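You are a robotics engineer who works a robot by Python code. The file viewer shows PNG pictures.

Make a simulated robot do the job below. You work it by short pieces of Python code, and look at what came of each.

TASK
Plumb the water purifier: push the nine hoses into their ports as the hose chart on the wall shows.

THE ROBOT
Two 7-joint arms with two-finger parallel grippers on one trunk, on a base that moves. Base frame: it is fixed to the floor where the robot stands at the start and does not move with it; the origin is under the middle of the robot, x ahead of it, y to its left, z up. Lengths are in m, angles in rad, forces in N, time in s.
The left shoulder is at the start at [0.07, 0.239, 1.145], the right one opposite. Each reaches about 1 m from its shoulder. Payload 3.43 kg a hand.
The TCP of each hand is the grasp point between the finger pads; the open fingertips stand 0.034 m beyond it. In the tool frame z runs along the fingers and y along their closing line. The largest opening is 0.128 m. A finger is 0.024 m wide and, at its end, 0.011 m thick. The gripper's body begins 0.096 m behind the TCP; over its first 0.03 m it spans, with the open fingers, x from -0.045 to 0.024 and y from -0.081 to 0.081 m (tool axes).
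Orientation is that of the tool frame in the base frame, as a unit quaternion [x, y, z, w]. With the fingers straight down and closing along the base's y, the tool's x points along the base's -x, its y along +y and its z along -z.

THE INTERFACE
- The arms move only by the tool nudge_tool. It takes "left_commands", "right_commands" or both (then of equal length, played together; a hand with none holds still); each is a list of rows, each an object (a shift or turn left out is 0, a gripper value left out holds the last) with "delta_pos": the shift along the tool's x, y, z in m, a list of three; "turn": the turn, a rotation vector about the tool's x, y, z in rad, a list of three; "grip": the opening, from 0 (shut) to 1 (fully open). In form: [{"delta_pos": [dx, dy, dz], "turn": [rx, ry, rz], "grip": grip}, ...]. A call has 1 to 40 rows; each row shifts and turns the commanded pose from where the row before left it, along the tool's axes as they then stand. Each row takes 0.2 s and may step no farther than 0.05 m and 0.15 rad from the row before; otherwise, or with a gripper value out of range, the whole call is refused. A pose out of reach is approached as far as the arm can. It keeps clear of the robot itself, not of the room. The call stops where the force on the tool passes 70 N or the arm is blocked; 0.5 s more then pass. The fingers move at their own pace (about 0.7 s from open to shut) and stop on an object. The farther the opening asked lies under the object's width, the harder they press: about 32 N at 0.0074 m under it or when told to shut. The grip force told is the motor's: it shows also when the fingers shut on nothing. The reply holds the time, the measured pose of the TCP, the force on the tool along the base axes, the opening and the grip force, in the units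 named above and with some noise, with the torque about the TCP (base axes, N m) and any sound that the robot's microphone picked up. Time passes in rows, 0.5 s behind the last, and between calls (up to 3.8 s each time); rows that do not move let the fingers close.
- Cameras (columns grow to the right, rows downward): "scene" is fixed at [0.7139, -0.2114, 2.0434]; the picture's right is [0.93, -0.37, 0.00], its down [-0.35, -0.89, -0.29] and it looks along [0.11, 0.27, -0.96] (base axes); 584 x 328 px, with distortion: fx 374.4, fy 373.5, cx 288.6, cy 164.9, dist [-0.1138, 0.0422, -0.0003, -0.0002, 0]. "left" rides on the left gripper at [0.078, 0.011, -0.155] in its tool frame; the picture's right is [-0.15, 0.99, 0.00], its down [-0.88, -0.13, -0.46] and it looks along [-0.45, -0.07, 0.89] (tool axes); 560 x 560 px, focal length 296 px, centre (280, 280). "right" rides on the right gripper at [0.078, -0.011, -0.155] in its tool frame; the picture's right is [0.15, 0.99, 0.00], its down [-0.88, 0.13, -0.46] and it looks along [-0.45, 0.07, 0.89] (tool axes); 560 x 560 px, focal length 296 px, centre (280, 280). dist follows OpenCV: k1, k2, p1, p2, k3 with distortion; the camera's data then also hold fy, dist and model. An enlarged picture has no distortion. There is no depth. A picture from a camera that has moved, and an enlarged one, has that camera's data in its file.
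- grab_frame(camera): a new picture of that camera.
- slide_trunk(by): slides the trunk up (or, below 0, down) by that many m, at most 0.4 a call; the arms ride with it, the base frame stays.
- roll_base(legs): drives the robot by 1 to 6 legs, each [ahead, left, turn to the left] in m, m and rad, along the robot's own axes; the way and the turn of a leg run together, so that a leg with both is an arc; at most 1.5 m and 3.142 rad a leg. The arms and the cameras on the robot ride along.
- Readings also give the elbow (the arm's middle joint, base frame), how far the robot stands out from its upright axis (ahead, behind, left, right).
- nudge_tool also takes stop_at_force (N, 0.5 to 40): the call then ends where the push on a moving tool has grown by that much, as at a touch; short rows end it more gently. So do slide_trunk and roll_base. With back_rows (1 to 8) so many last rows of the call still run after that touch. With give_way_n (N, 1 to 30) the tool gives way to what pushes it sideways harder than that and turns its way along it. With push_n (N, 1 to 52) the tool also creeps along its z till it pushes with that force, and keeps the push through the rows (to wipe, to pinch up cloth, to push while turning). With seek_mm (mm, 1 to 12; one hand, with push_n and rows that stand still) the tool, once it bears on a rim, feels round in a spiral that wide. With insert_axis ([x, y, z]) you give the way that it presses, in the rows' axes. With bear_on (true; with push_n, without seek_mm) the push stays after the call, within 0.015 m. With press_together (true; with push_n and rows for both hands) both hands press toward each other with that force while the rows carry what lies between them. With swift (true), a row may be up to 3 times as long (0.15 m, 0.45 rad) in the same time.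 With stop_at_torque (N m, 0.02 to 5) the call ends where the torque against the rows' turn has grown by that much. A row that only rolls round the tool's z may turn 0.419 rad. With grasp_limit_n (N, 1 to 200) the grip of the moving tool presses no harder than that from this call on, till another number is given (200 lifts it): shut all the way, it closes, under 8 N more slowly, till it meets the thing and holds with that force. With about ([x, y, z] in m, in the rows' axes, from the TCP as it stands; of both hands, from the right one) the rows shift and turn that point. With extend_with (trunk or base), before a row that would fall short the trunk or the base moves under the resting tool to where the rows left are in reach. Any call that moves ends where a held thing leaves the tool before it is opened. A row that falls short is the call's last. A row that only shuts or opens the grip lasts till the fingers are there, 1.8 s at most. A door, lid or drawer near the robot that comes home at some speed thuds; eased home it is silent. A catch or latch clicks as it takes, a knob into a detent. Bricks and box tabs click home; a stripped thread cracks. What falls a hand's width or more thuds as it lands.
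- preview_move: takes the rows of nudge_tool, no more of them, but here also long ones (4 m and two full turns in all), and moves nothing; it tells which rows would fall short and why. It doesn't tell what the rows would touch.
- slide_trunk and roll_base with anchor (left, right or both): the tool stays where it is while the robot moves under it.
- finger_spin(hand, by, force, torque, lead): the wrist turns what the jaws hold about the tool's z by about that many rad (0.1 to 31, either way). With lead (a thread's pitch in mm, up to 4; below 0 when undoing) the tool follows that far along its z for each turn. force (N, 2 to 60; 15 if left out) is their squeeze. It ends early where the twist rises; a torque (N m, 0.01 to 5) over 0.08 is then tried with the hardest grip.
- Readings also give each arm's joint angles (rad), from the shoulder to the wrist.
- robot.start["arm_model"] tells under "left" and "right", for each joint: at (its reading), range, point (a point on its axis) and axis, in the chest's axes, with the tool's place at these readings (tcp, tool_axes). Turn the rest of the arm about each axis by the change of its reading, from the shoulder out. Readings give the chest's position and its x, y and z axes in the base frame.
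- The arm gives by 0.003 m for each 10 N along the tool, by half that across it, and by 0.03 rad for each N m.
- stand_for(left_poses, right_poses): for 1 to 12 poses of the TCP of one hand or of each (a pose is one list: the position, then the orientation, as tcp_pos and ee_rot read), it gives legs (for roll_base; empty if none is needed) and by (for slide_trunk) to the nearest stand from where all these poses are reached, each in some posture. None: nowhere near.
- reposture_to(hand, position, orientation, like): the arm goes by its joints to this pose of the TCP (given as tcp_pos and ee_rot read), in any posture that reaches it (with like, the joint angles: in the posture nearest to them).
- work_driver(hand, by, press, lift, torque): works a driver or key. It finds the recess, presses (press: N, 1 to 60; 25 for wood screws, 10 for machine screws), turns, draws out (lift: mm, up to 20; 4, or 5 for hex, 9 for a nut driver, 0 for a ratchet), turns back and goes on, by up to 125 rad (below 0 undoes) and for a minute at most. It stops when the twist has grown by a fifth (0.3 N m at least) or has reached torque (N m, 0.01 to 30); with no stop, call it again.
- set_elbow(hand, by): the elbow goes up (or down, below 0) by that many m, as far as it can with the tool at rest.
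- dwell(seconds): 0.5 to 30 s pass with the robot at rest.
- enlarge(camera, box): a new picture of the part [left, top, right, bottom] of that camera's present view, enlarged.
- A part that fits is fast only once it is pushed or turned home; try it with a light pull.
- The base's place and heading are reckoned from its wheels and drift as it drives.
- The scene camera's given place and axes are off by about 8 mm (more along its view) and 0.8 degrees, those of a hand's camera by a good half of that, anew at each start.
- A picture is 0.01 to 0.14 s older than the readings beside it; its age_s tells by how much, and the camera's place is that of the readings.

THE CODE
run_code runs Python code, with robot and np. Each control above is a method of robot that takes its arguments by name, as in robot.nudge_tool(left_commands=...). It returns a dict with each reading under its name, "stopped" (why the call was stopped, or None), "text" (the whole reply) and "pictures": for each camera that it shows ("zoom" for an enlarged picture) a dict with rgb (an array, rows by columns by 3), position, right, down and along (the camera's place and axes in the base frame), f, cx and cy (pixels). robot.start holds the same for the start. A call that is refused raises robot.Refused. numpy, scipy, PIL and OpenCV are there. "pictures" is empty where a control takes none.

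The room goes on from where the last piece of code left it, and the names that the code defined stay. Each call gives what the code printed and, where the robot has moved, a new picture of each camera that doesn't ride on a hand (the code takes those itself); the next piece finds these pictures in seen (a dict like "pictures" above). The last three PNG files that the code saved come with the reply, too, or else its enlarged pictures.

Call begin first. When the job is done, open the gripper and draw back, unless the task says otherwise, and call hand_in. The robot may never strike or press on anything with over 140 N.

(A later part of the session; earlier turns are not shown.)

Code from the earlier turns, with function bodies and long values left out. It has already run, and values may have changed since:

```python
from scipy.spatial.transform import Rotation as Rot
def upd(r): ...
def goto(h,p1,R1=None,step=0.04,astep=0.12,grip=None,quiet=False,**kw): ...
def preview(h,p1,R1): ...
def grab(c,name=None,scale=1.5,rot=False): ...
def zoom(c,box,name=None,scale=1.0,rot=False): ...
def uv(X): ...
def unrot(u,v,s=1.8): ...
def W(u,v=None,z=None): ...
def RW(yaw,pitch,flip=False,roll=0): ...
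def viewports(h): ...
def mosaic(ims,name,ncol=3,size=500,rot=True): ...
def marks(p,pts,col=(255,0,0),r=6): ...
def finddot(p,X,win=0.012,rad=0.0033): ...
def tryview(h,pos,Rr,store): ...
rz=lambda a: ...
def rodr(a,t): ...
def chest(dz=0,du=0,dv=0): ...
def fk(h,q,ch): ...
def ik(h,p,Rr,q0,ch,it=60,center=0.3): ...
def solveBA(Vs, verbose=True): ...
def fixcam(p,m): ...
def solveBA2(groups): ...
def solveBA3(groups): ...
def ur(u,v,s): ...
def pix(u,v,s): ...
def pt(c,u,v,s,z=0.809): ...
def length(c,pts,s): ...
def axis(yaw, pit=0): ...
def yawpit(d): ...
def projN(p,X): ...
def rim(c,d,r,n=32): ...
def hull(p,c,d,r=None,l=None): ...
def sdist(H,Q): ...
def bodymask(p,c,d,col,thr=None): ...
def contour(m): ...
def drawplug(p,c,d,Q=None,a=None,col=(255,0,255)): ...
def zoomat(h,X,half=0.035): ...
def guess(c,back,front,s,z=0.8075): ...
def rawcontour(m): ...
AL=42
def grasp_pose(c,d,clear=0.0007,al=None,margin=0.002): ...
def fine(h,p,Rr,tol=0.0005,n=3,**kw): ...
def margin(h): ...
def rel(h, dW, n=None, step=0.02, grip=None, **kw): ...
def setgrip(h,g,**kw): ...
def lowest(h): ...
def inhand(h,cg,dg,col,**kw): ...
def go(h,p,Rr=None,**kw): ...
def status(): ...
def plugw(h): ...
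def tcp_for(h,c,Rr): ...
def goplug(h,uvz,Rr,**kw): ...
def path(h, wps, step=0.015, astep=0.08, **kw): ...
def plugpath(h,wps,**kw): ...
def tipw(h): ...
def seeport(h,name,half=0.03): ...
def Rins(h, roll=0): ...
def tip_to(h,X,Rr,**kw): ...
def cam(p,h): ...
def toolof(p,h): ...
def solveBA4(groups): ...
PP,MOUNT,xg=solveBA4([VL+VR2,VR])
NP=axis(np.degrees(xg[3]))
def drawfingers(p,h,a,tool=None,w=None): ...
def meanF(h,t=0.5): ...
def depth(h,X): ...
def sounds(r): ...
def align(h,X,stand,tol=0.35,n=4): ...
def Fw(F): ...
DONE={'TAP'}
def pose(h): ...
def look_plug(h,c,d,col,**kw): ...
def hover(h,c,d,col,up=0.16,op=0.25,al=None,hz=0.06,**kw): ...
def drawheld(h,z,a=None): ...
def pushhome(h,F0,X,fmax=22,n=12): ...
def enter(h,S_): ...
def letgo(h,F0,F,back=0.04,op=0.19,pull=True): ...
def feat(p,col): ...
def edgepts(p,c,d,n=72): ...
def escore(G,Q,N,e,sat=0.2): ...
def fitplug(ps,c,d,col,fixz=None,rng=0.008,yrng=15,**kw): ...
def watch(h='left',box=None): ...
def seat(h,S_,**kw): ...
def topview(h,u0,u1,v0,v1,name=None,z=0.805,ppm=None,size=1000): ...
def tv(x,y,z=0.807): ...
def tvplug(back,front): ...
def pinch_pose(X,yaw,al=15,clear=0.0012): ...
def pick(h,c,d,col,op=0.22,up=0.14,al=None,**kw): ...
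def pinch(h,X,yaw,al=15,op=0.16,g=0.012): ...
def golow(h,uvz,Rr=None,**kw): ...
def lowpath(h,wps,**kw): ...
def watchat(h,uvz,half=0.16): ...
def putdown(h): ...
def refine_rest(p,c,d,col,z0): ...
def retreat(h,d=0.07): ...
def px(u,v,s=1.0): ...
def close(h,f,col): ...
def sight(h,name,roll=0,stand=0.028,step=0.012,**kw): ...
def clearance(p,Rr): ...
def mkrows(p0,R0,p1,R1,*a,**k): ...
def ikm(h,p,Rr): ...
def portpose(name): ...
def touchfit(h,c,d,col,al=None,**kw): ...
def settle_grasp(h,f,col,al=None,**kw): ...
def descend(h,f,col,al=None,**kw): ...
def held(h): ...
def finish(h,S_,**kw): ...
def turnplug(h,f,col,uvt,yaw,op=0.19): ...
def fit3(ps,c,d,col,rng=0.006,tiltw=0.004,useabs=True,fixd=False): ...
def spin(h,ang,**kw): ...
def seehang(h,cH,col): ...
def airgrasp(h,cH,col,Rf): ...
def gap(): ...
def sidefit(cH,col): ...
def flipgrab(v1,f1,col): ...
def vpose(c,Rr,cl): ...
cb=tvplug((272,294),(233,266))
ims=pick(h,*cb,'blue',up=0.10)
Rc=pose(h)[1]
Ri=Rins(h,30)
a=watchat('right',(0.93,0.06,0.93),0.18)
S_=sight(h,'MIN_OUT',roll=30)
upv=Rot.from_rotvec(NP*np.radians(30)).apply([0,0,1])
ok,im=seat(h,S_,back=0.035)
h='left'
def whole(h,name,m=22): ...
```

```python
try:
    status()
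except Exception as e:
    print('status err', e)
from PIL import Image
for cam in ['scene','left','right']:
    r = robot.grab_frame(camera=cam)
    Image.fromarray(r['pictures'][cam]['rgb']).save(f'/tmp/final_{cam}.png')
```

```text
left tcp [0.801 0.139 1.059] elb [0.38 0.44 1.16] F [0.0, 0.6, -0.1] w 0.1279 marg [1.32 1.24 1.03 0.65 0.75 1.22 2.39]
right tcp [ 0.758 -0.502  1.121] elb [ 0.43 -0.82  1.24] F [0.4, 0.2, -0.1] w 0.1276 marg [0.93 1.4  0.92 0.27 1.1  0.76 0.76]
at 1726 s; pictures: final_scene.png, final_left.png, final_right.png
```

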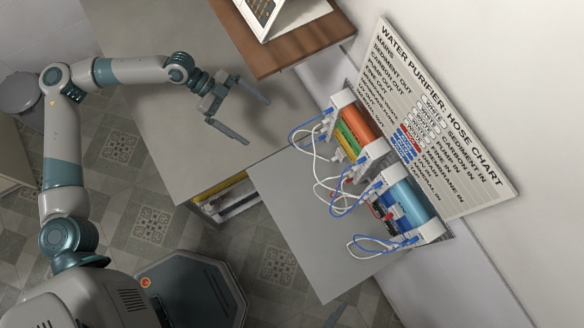

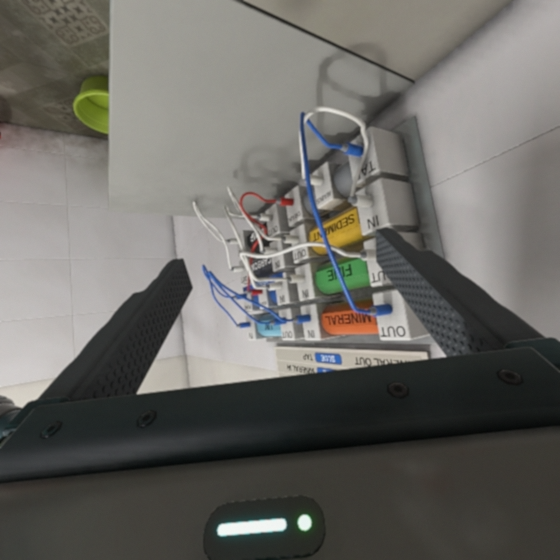

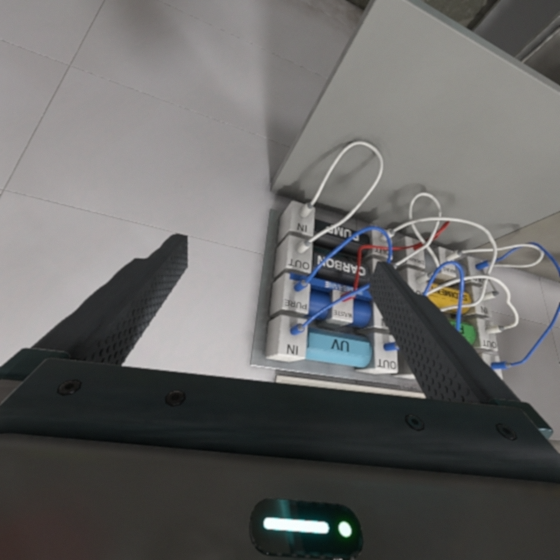

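```python
try:
    r = go('left', W(0.72,0.16,1.08), RW(-40,45))
    print('stopped', r['stopped'])
except Exception as e:
    print('not moved:', e)
status()
r = robot.dwell(seconds=2.0)
print(r['text'][-300:])
z = robot.enlarge(camera='scene', box=[270,10,530,280])
Image.fromarray(z['pictures']['zoom']['rgb']).save('/tmp/final_zoom.png')
r = robot.grab_frame(camera='left')
Image.fromarray(r['pictures']['left']['rgb']).rotate(180).save('/tmp/final_left.png')
z = robot.enlarge(camera='right', box=[250,120,560,430])
Image.fromarray(z['pictures']['zoom']['rgb']).rotate(180).save('/tmp/final_right.png')
```

```text
stopped None
left tcp [0.719 0.16  1.08 ] elb [0.32 0.46 1.17] F [-0.1, 0.0, -0.5] w 0.1279 marg [1.17 1.1  1.06 0.35 1.13 0.99 2.97]
right tcp [ 0.759 -0.501  1.12 ] elb [ 0.43 -0.82  1.24] F [-0.5, -0.2, 0.7] w 0.1276 marg [0.93 1.4  0.92 0.27 1.1  0.76 0.76]

right_elbow: [0.5405, -0.7569, 1.2356]
trunk travel left (down, up): [-0.627, 0.313]
robot x, y, heading: [0.2033, -0.1767, 0.14]
stands out: [0.631, 0.299, 0.736, 0.691]
chest position: [0.2061, -0.1781, 1.1457]
chest axes: [[0.99, 0.1409, -0.0027], [-0.1409, 0.99, -0.0003], [0.0026, 0.0007, 1.0]]
at 1729 s; pictures: scene, final_zoom.png, final_left.png, final_right.png
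```

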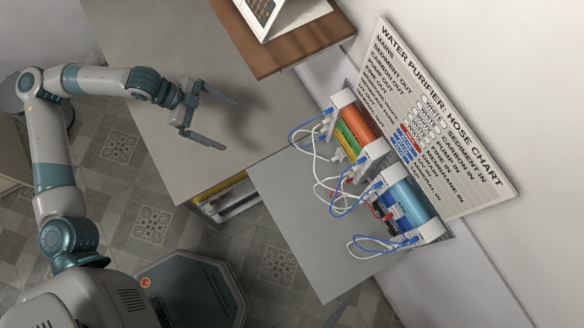

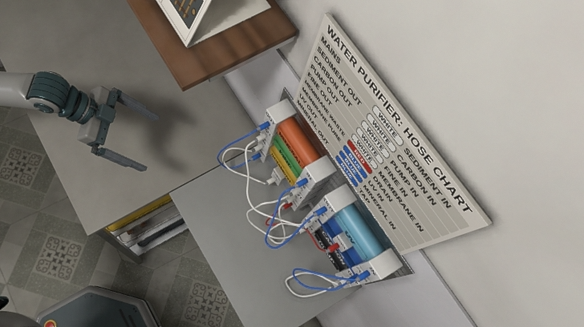

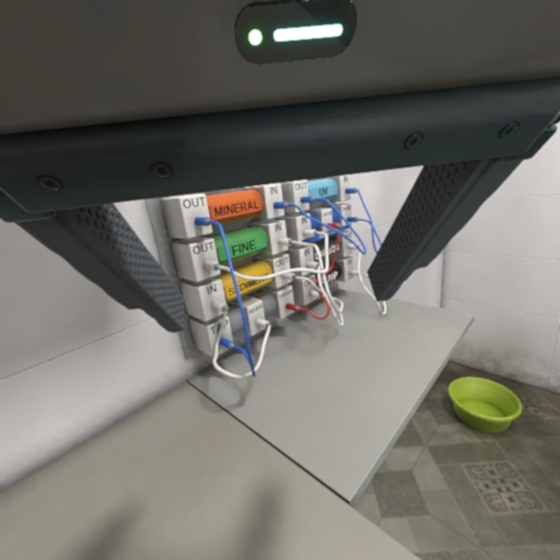

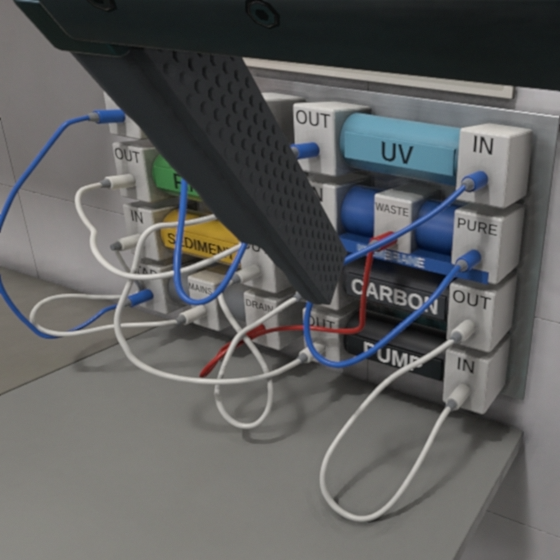

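Request:
hand_in()

```text
Handed in.
```

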